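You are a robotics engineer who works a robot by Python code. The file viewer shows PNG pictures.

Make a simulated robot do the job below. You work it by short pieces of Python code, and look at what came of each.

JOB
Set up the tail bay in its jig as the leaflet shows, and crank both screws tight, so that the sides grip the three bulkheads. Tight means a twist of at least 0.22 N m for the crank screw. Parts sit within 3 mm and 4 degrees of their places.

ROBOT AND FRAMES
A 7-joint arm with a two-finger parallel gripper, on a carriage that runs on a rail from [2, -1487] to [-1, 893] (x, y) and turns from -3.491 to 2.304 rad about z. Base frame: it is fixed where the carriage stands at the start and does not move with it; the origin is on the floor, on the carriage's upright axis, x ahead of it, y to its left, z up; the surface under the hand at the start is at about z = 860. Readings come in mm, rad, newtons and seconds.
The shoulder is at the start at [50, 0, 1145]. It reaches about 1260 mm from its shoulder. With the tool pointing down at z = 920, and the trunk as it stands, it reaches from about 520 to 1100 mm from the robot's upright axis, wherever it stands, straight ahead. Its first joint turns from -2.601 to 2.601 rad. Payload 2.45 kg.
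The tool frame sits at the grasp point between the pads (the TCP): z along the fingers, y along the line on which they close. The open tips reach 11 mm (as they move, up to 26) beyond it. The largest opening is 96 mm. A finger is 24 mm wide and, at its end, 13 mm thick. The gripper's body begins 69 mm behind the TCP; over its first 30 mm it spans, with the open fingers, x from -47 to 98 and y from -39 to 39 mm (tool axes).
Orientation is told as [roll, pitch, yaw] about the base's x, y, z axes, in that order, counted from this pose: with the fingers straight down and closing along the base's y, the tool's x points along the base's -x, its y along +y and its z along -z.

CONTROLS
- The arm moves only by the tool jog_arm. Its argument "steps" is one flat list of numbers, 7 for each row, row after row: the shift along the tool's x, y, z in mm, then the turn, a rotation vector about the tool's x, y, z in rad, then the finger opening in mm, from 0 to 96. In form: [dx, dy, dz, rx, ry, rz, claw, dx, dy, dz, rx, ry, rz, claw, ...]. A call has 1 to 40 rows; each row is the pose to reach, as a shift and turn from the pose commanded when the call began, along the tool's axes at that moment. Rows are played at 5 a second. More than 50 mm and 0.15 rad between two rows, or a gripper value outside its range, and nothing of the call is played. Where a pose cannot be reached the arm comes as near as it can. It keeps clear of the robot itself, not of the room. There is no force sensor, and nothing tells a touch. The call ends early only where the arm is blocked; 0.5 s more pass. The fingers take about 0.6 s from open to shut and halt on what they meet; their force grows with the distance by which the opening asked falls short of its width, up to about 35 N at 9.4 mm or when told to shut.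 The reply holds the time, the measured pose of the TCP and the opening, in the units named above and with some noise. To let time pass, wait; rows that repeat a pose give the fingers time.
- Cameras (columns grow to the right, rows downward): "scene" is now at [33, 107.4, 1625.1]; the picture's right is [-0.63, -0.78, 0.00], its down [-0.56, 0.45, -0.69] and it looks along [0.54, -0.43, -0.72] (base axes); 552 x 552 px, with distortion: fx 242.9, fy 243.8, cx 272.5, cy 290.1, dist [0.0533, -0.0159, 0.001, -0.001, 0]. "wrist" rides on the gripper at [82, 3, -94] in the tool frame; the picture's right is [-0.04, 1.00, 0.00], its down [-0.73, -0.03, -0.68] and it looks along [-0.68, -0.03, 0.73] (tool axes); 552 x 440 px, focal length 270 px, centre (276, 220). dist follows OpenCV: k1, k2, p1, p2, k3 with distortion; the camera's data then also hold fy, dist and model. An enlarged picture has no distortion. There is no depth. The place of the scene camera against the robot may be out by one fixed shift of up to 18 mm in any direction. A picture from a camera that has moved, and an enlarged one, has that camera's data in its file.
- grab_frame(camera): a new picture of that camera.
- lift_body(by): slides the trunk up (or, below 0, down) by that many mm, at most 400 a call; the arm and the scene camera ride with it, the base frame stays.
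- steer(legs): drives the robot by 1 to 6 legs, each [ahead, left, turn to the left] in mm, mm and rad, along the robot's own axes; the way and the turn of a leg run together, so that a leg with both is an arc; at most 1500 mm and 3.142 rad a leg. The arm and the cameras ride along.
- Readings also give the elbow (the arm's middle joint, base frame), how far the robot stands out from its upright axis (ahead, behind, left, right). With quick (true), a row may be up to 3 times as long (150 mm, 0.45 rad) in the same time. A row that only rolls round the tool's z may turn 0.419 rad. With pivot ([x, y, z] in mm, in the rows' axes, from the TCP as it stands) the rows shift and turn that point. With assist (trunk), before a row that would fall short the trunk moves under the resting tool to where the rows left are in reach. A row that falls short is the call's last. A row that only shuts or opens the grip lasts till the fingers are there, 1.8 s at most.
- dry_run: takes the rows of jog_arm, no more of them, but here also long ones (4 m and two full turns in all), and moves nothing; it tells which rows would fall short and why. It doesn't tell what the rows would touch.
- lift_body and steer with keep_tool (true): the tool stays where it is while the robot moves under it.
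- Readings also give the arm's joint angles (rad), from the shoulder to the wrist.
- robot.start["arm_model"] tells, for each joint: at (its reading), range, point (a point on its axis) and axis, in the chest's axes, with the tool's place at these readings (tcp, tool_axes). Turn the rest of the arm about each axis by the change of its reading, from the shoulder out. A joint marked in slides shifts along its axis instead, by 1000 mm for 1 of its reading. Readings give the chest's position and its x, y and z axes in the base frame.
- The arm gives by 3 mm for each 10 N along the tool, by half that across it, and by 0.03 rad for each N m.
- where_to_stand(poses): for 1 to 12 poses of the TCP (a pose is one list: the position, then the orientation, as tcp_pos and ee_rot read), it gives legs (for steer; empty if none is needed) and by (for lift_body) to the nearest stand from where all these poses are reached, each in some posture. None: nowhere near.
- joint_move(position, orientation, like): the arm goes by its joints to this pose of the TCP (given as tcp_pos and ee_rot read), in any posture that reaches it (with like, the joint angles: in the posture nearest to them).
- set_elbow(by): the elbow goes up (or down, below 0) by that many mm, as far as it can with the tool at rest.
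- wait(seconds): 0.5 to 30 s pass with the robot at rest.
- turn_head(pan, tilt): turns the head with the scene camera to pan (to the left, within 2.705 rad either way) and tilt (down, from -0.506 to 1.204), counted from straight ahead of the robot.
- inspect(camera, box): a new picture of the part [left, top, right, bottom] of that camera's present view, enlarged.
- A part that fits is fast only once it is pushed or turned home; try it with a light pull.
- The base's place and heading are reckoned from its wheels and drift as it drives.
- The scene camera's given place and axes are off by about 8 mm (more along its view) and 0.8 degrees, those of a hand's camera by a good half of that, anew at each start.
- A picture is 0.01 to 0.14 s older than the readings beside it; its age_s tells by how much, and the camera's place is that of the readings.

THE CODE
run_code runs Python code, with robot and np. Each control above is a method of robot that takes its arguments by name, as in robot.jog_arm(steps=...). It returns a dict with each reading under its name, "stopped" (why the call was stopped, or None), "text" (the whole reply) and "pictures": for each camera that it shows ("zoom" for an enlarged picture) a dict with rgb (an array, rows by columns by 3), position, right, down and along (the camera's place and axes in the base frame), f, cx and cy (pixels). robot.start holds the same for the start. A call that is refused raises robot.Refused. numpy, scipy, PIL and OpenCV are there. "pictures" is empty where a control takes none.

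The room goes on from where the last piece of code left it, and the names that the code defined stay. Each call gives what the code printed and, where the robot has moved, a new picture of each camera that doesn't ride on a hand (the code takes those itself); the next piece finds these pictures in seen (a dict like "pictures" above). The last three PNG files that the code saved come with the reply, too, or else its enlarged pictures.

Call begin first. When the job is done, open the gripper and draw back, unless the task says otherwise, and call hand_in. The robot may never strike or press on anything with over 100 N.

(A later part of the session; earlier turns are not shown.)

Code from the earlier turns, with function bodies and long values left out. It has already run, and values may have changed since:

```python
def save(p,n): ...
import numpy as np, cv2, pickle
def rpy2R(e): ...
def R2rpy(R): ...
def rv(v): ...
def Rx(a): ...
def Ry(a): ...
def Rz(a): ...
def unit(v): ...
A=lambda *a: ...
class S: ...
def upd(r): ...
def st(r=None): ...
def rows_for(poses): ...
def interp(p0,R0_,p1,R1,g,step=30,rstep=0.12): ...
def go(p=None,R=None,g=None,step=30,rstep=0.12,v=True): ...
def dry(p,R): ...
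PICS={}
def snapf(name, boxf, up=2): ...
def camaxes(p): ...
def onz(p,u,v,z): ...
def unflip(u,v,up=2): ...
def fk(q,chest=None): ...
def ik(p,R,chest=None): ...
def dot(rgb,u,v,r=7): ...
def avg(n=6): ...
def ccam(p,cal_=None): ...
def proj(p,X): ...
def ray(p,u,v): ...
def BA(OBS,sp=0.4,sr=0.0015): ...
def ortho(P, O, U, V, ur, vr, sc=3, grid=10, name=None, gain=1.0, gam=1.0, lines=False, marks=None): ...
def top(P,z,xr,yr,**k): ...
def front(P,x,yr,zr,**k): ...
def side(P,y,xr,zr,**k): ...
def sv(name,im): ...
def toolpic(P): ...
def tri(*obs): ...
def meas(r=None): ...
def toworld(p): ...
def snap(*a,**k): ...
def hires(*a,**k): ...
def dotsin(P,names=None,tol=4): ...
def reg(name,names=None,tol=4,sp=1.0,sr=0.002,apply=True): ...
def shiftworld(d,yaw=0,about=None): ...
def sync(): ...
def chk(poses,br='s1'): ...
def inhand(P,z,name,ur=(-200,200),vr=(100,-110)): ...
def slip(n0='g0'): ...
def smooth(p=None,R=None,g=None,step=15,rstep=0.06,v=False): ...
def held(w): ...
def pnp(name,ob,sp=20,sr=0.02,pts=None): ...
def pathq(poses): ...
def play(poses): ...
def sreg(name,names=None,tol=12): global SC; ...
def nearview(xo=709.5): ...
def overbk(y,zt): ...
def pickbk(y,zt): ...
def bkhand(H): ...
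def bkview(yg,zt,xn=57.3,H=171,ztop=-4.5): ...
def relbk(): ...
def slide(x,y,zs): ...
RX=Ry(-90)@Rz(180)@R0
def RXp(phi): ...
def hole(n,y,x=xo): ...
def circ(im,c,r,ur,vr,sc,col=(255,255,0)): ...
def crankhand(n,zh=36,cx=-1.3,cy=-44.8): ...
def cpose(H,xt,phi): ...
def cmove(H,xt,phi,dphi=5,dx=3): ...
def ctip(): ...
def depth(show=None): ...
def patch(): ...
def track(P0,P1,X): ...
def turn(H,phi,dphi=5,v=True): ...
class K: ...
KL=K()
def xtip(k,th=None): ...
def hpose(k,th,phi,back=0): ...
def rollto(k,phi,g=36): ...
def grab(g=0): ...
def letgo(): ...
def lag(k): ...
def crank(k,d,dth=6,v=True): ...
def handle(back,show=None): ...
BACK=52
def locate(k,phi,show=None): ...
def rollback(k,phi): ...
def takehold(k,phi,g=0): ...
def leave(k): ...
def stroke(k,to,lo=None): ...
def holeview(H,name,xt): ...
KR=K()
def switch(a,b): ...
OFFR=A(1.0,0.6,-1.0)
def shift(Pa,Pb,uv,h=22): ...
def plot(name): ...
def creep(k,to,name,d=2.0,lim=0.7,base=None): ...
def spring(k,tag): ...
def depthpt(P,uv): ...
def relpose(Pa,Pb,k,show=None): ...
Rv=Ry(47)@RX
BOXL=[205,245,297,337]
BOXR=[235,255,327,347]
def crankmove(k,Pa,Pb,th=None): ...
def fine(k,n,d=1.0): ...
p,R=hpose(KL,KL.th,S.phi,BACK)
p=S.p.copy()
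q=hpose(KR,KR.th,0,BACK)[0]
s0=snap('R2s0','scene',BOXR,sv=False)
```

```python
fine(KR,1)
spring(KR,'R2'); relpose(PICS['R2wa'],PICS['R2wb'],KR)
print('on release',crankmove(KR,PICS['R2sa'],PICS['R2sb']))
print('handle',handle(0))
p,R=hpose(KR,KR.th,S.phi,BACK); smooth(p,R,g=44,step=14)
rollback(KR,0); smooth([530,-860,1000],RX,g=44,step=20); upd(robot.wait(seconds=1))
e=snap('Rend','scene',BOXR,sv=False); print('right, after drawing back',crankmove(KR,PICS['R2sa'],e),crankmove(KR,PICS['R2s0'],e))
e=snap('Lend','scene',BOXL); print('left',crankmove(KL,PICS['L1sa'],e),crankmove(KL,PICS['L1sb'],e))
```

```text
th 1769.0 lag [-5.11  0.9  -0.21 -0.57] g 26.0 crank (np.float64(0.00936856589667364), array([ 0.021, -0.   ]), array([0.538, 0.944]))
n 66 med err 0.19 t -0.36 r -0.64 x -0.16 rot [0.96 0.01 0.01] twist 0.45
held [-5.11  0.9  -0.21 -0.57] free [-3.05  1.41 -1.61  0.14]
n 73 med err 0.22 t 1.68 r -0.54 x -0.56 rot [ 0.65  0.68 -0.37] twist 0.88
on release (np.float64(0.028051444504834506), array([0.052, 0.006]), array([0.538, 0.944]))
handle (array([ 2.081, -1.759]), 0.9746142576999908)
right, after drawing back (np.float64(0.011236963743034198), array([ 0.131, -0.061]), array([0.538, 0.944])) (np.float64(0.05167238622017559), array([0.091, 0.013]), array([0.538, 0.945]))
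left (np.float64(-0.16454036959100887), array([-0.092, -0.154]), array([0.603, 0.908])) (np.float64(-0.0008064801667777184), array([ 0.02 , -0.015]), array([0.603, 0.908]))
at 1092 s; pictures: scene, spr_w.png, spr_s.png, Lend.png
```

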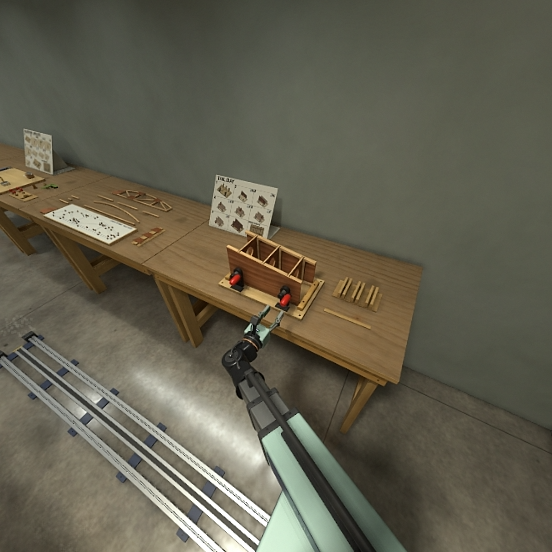

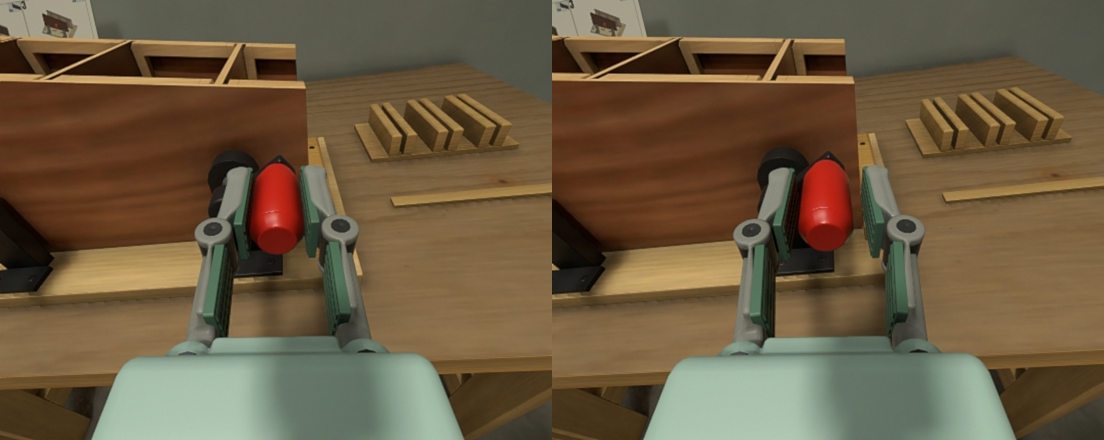

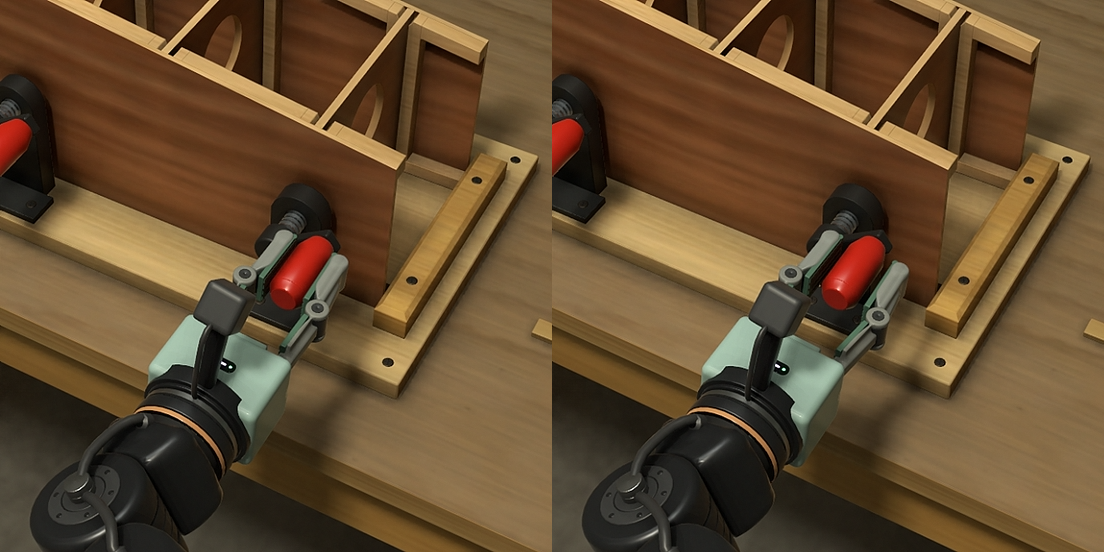

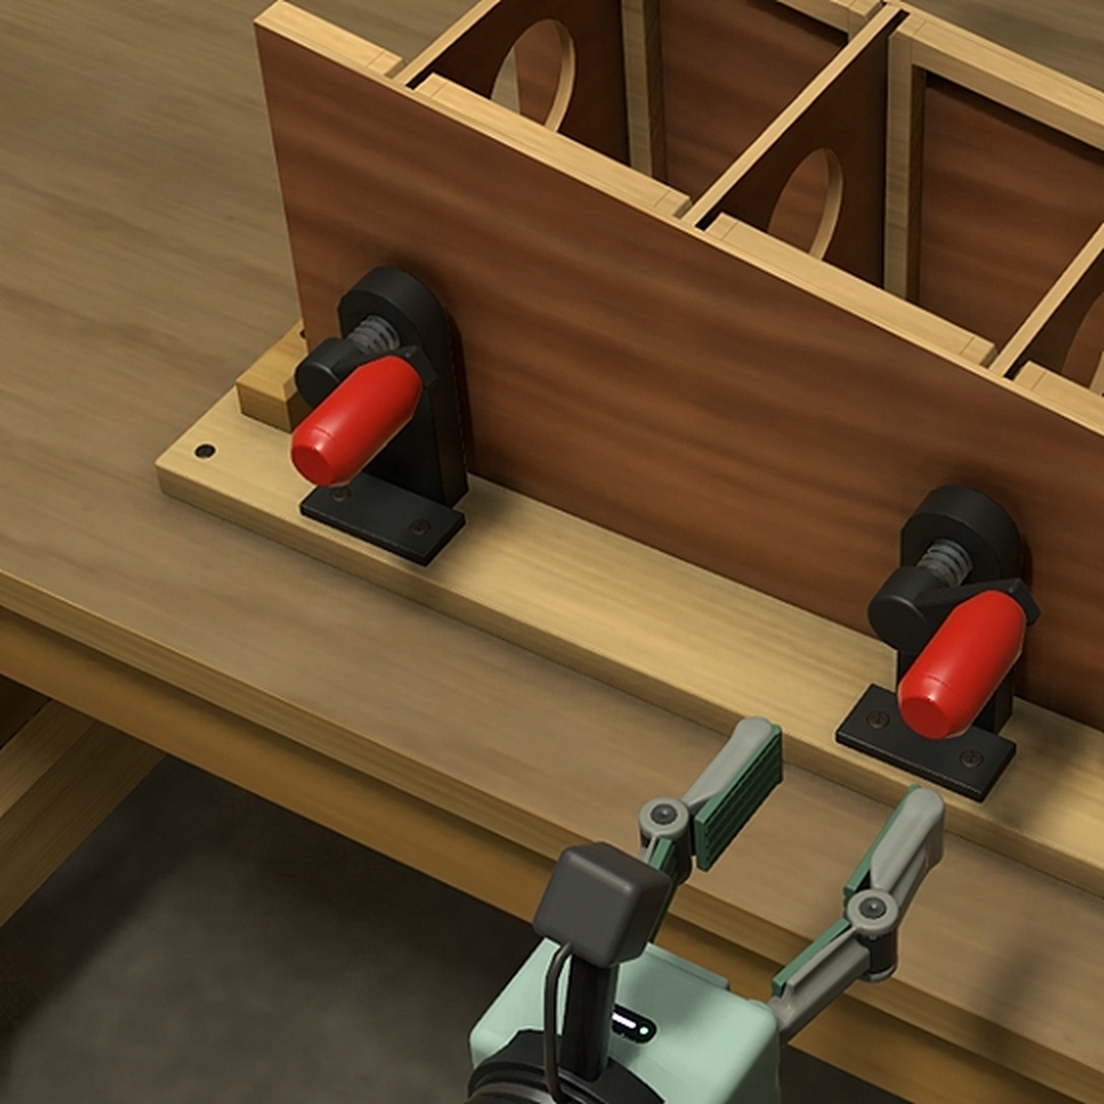

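```python
smooth([560,-760,1170],RX,g=90,step=30)
out=[]
for y,z in ((-706,1043),(-585.6,1059)):
    smooth([735,y,z+120],Rv,step=30,rstep=0.1); upd(robot.wait(seconds=0.5))
    P=hires('v',k=3,box=(92,0,460,300)); reg('v',tol=6,sp=1.5,sr=0.003); P=PICS['v']; PICS['v%d'%z]=P
    out.append(np.hstack([top(P,z,(700,745),(y+25,y-25),sc=10,grid=5),top(P,z,(840,885),(y+25,y-25),sc=10,grid=5)]))
sv('a',np.vstack(out)); sv('b',P['rgb'])
smooth([560,-640,1180],RX,step=30,rstep=0.1); upd(robot.wait(seconds=0.5))
P=hires('leaf','scene',k=6,box=(200,165,292,257)); sv('c',cv2.resize(P['rgb'],None,fx=2,fy=2,interpolation=cv2.INTER_CUBIC))
```

```text
reg v ['PLF', 'PLN', 'PRF', 'PRN', 'SRF'] d [ 0.087 -0.692  0.754] [-0.073 -0.025 -0.031] res 0.01 | tool vs cmd [-0.211  0.422  3.989] [-0.032 -0.137 -0.215]
reg v ['CFL', 'CNL', 'PLF', 'PLN', 'SLF', 'SLN'] d [-0.273 -0.081  1.858] [ 0.022 -0.061  0.004] res 0.04 | tool vs cmd [-1.283  0.726  3.202] [ 0.014 -0.177 -0.22 ]
at 1103 s; pictures: scene, a.png, b.png, c.png
```

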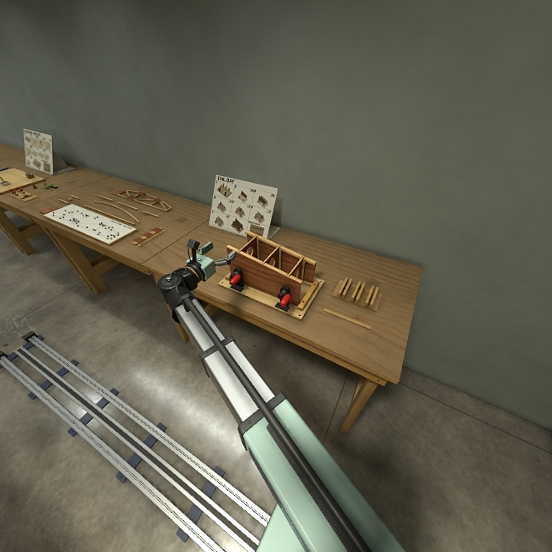

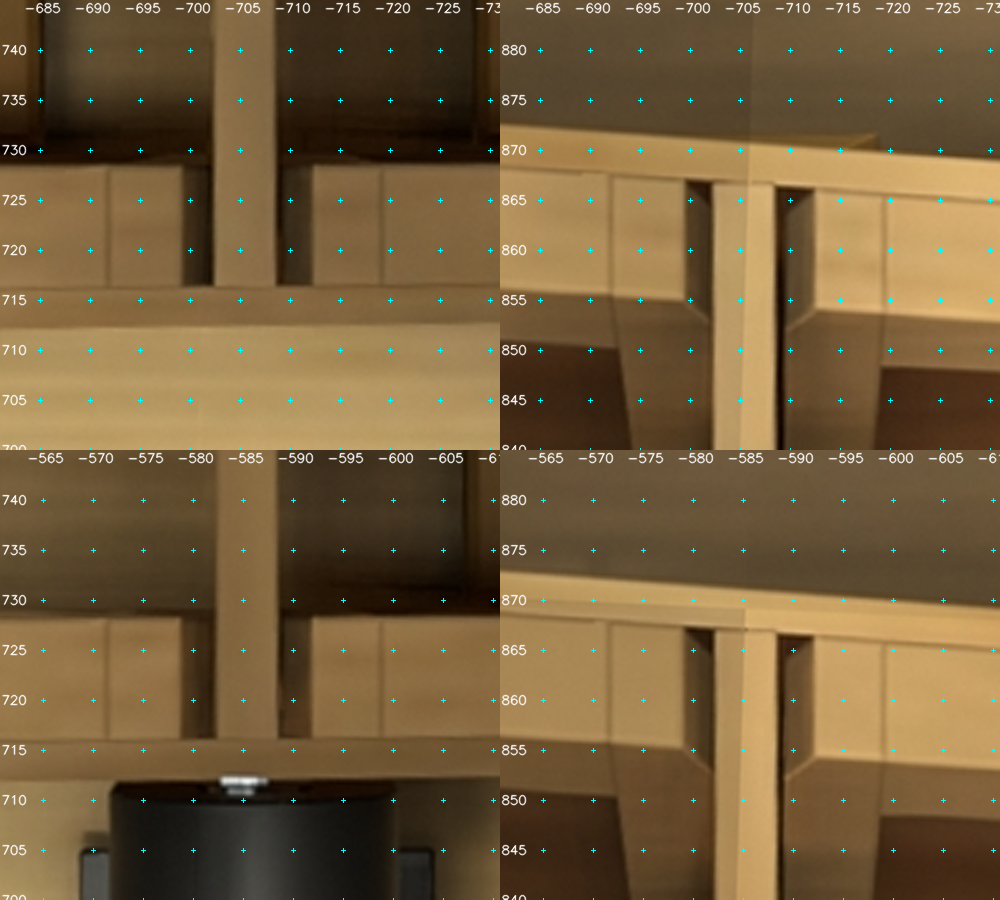

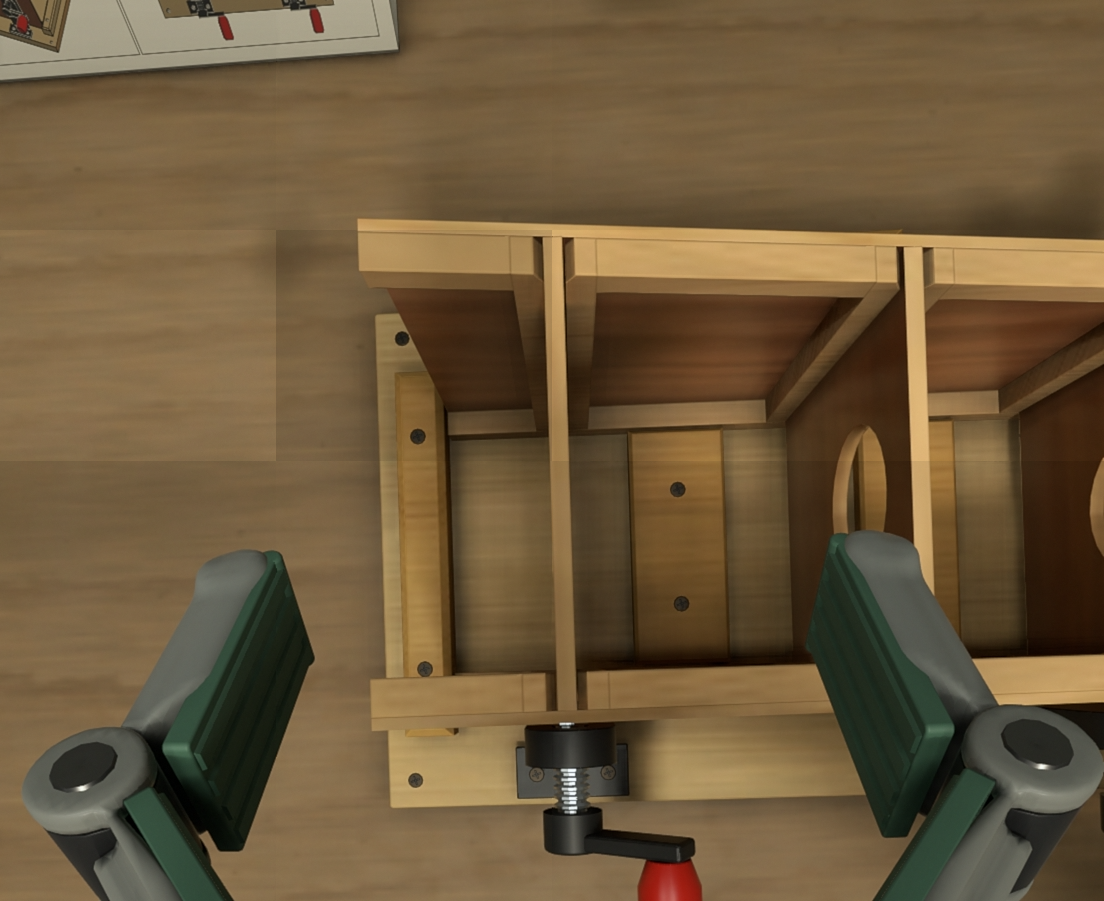

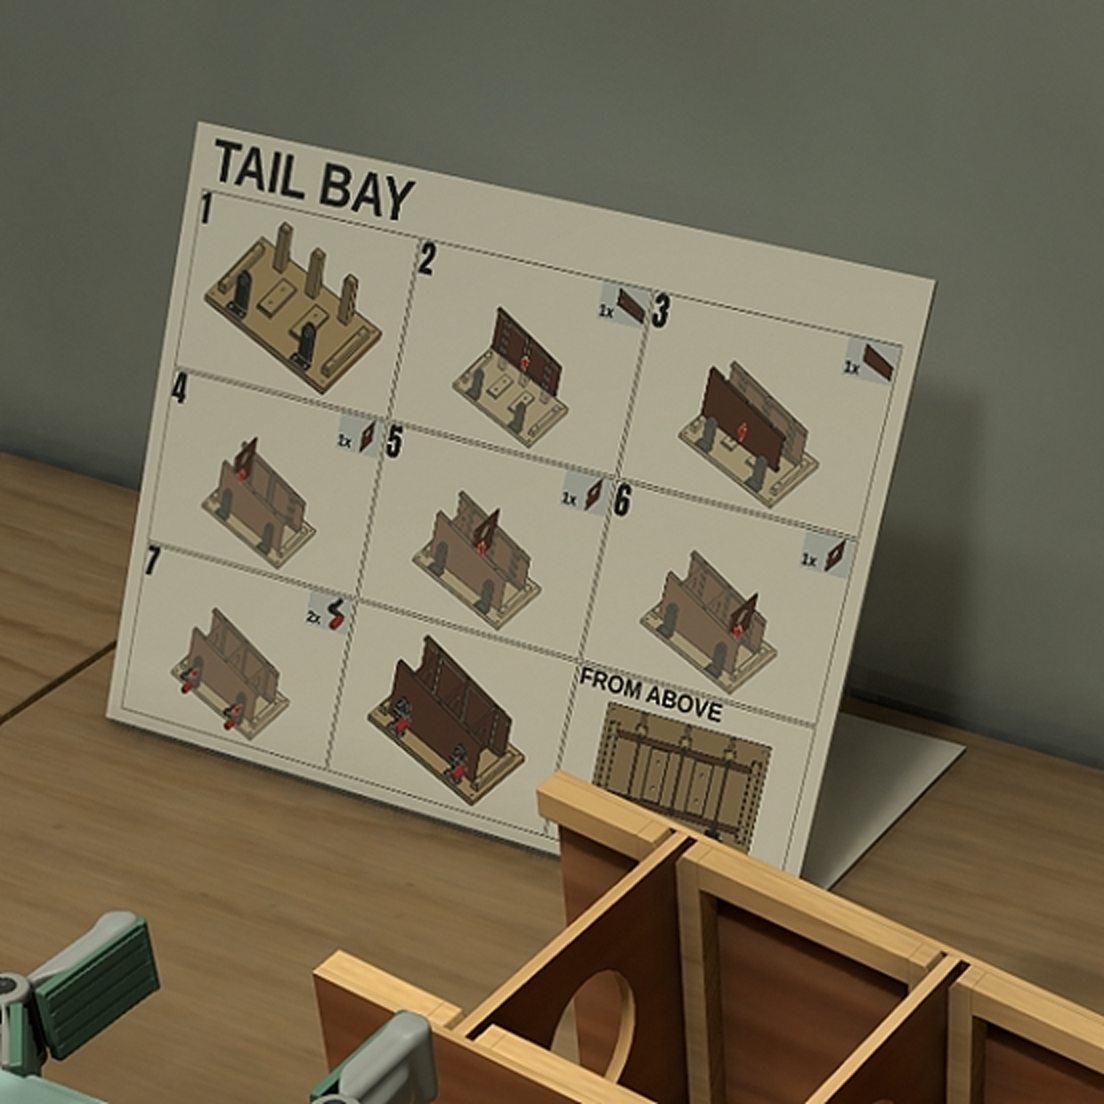

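```python
smooth([600,-706,1120],Ry(20)@RX,g=90,step=25,rstep=0.1); upd(robot.wait(seconds=0.5))
P=hires('f',k=3,box=(0,0,552,330)); reg('f',tol=6,sp=1.5,sr=0.003); P=PICS['f']
sv('a',cv2.resize(P['rgb'],None,fx=0.7,fy=0.7,interpolation=cv2.INTER_AREA))
sv('b',top(P,876.3,(690,735),(-610,-800),sc=6,grid=5))
smooth([480,-800,1150],RX,g=90,step=25,rstep=0.1); upd(robot.wait(seconds=3)); st()
e=snap('Lend2','scene',BOXL,sv=False); print('left',crankmove(KL,PICS['Lend'],e)[0])
e=snap('Rend2','scene',BOXR,sv=False); print('right',crankmove(KR,PICS['Rend'],e)[0])
snap('c','scene',[205,205,385,385])
```

```text
reg: too few {'SRF': (1197.4789289752287, 422.4001182033097)}
t 1111.0 tcp [ 479.1 -801.4 1152.5] rpy [-21.944  89.84  158.136] g 90.2 dp [-0.9 -1.4  2.5] dR [0.06  0.149 0.081] q [-1.22, 1.494, 0.059, 0.059, -1.597, -1.197, -1.489] stop None
left -9.340674865820699
right -0.0012109130537700896
at 1111 s; pictures: scene, a.png, b.png, c.png
```

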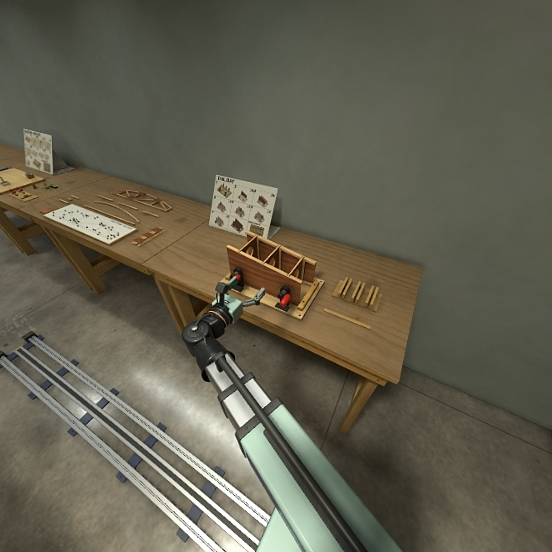

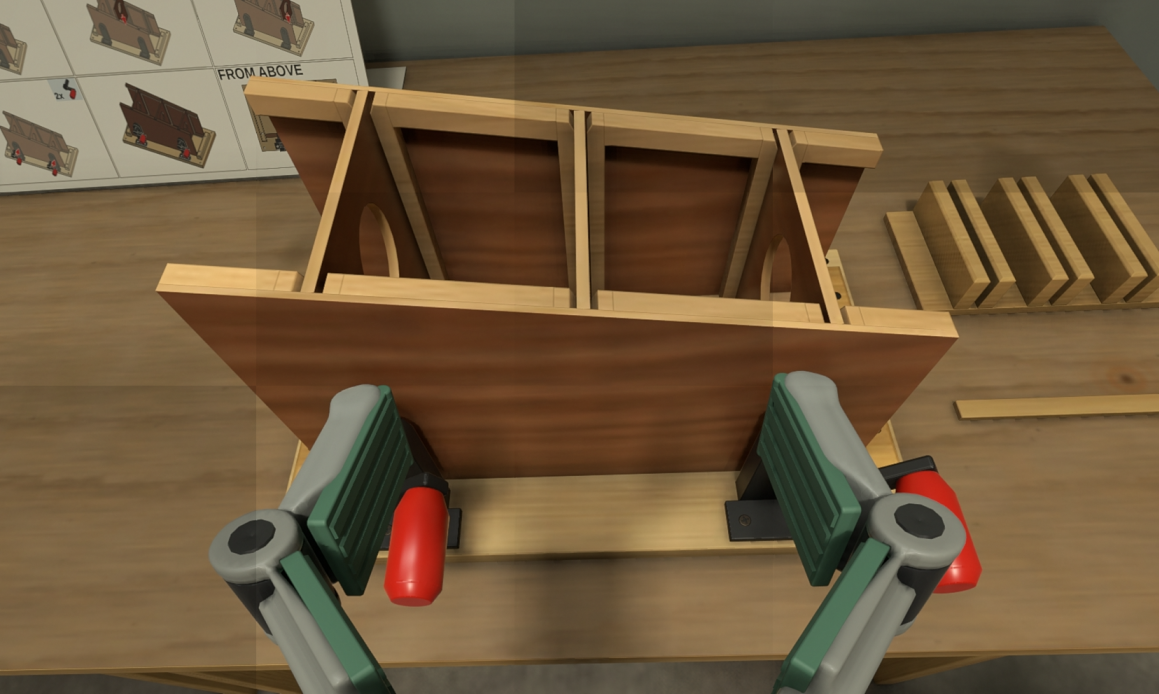

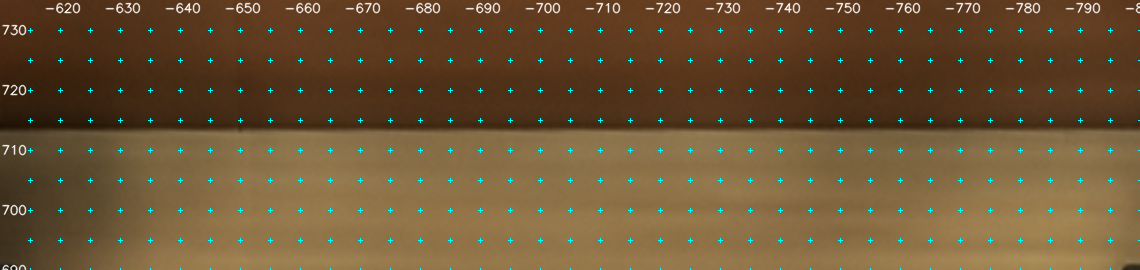

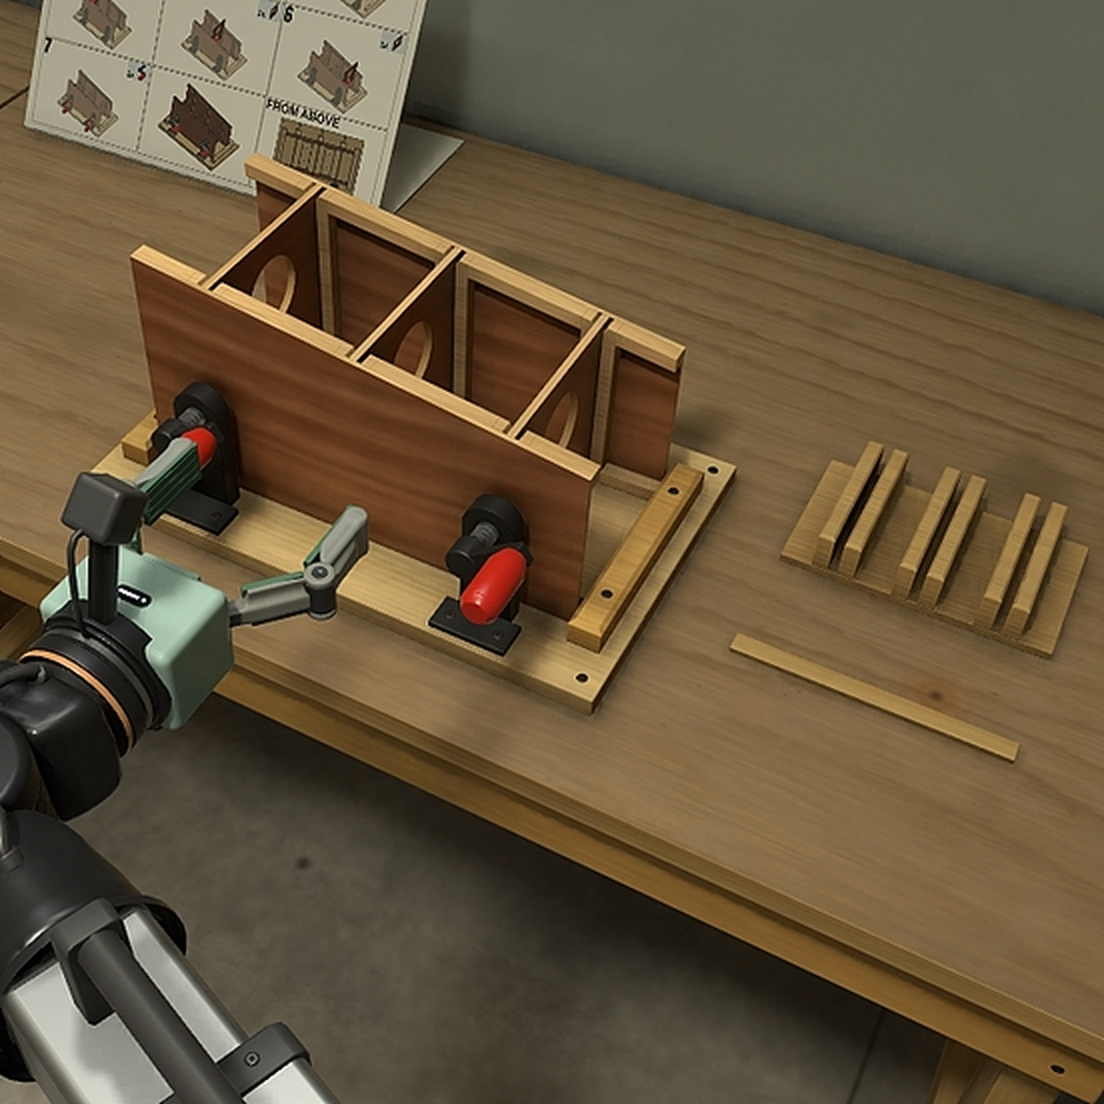

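```python
smooth([470,-950,1080],RX,g=90,step=25); upd(robot.wait(seconds=2)); st()
e=snap('Lend2','scene',BOXL); print('left',crankmove(KL,PICS['Lend'],e)[0])
e=snap('Rend2','scene',BOXR,sv=False); print('right',crankmove(KR,PICS['Rend'],e)[0])
```

```text
refused by own check (array([ 471.04, -934.4 , 1087.28]), 463, array([-1.69 , -1.117, -1.305]), ['L']) (array([ 470., -950., 1080.]), 451, array([-1.705, -1.107, -1.277]), ['L'])
Traceback (most recent call last):
  File "code121", line 1, in <module>
    smooth([470,-950,1080],RX,g=90,step=25); upd(robot.wait(seconds=2)); st()
    ~~~~~~^^^^^^^^^^^^^^^^^^^^^^^^^^^^^^^^^
  File "code32", line 7, in smooth
    play([(S.p+(p-S.p)*k,S.R@rv(w*k),g) for k in s])
    ~~~~^^^^^^^^^^^^^^^^^^^^^^^^^^^^^^^^^^^^^^^^^^^^
  File "code41", line 21, in play
    print('refused by own check',b[0],b[-1]); raise RuntimeError('path')
                                              ^^^^^^^^^^^^^^^^^^^^^^^^^^
RuntimeError: path
at 1111 s; pictures: none, as the robot has not moved
```

```python
smooth([505,-910,1100],RX,g=90,step=25); upd(robot.wait(seconds=2)); st()
e=snap('Lend2','scene',BOXL); print('left',crankmove(KL,PICS['Lend'],e)[0])
e=snap('Rend2','scene',BOXR,sv=False); print('right',crankmove(KR,PICS['Rend'],e)[0])
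```

```text
t 1115.0 tcp [ 501.5 -909.9 1103.4] rpy [-22.517  89.725 157.506] g 90.2 dp [-3.5  0.1  3.4] dR [0.105 0.254 0.023] q [-1.094, 1.382, 0.017, 0.017, -1.669, -1.079, -1.356] stop None
left 0.0049489824868216145
right -0.2020898148460321
at 1115 s; pictures: scene, Lend2.png
```

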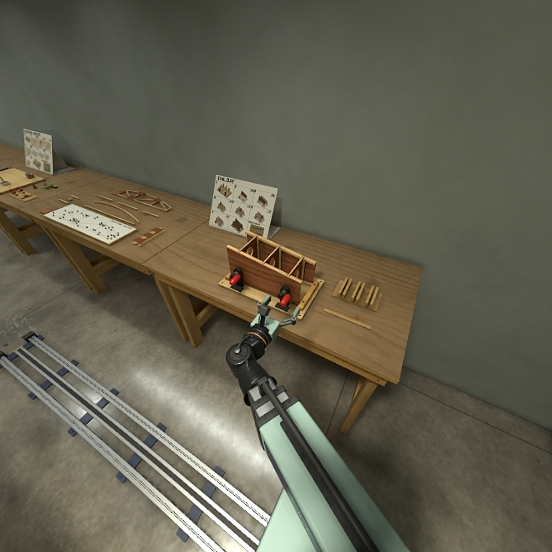

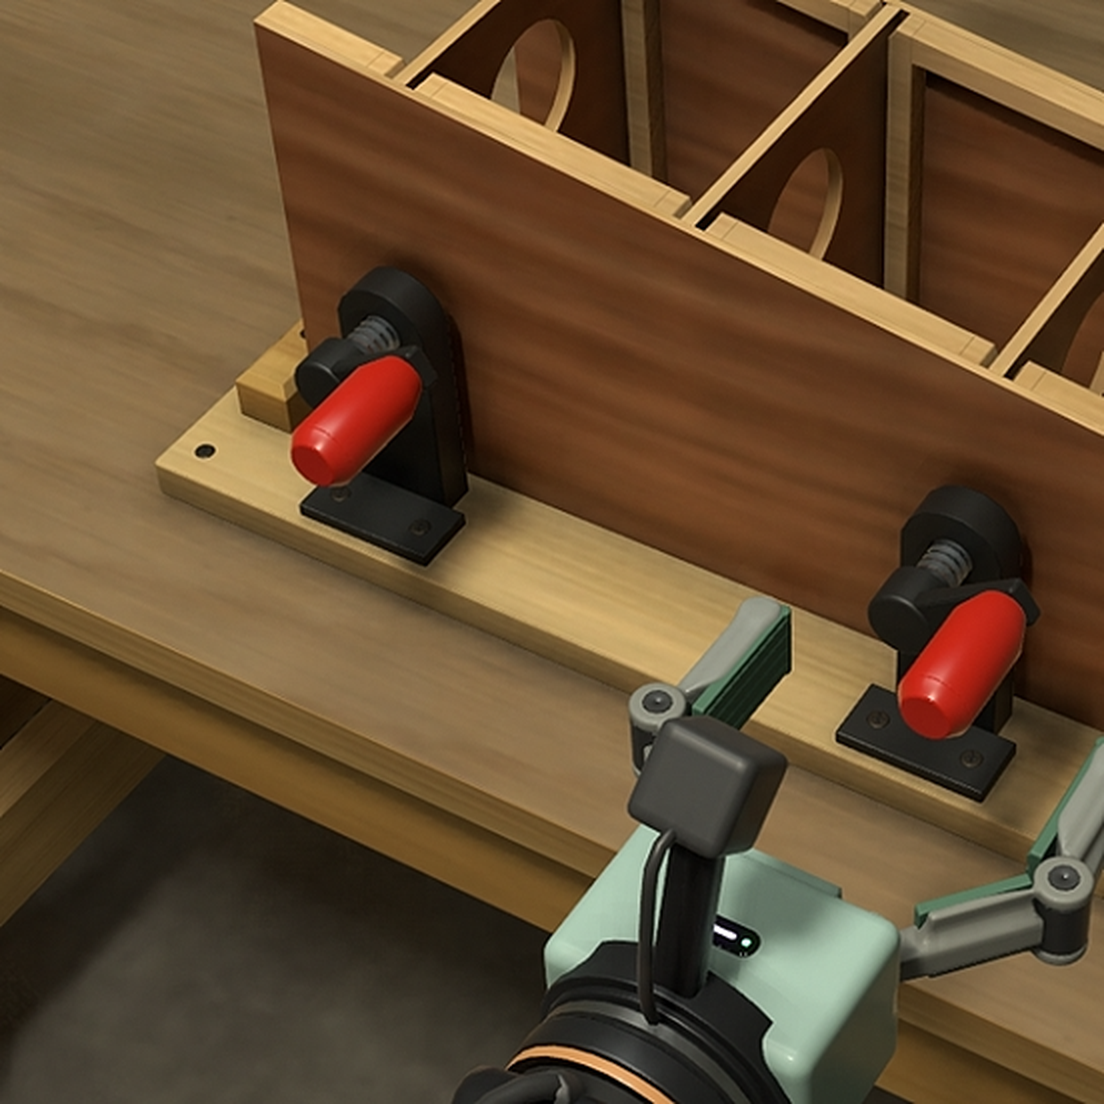

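Request:
hand_in()

```text
Handed in.
```

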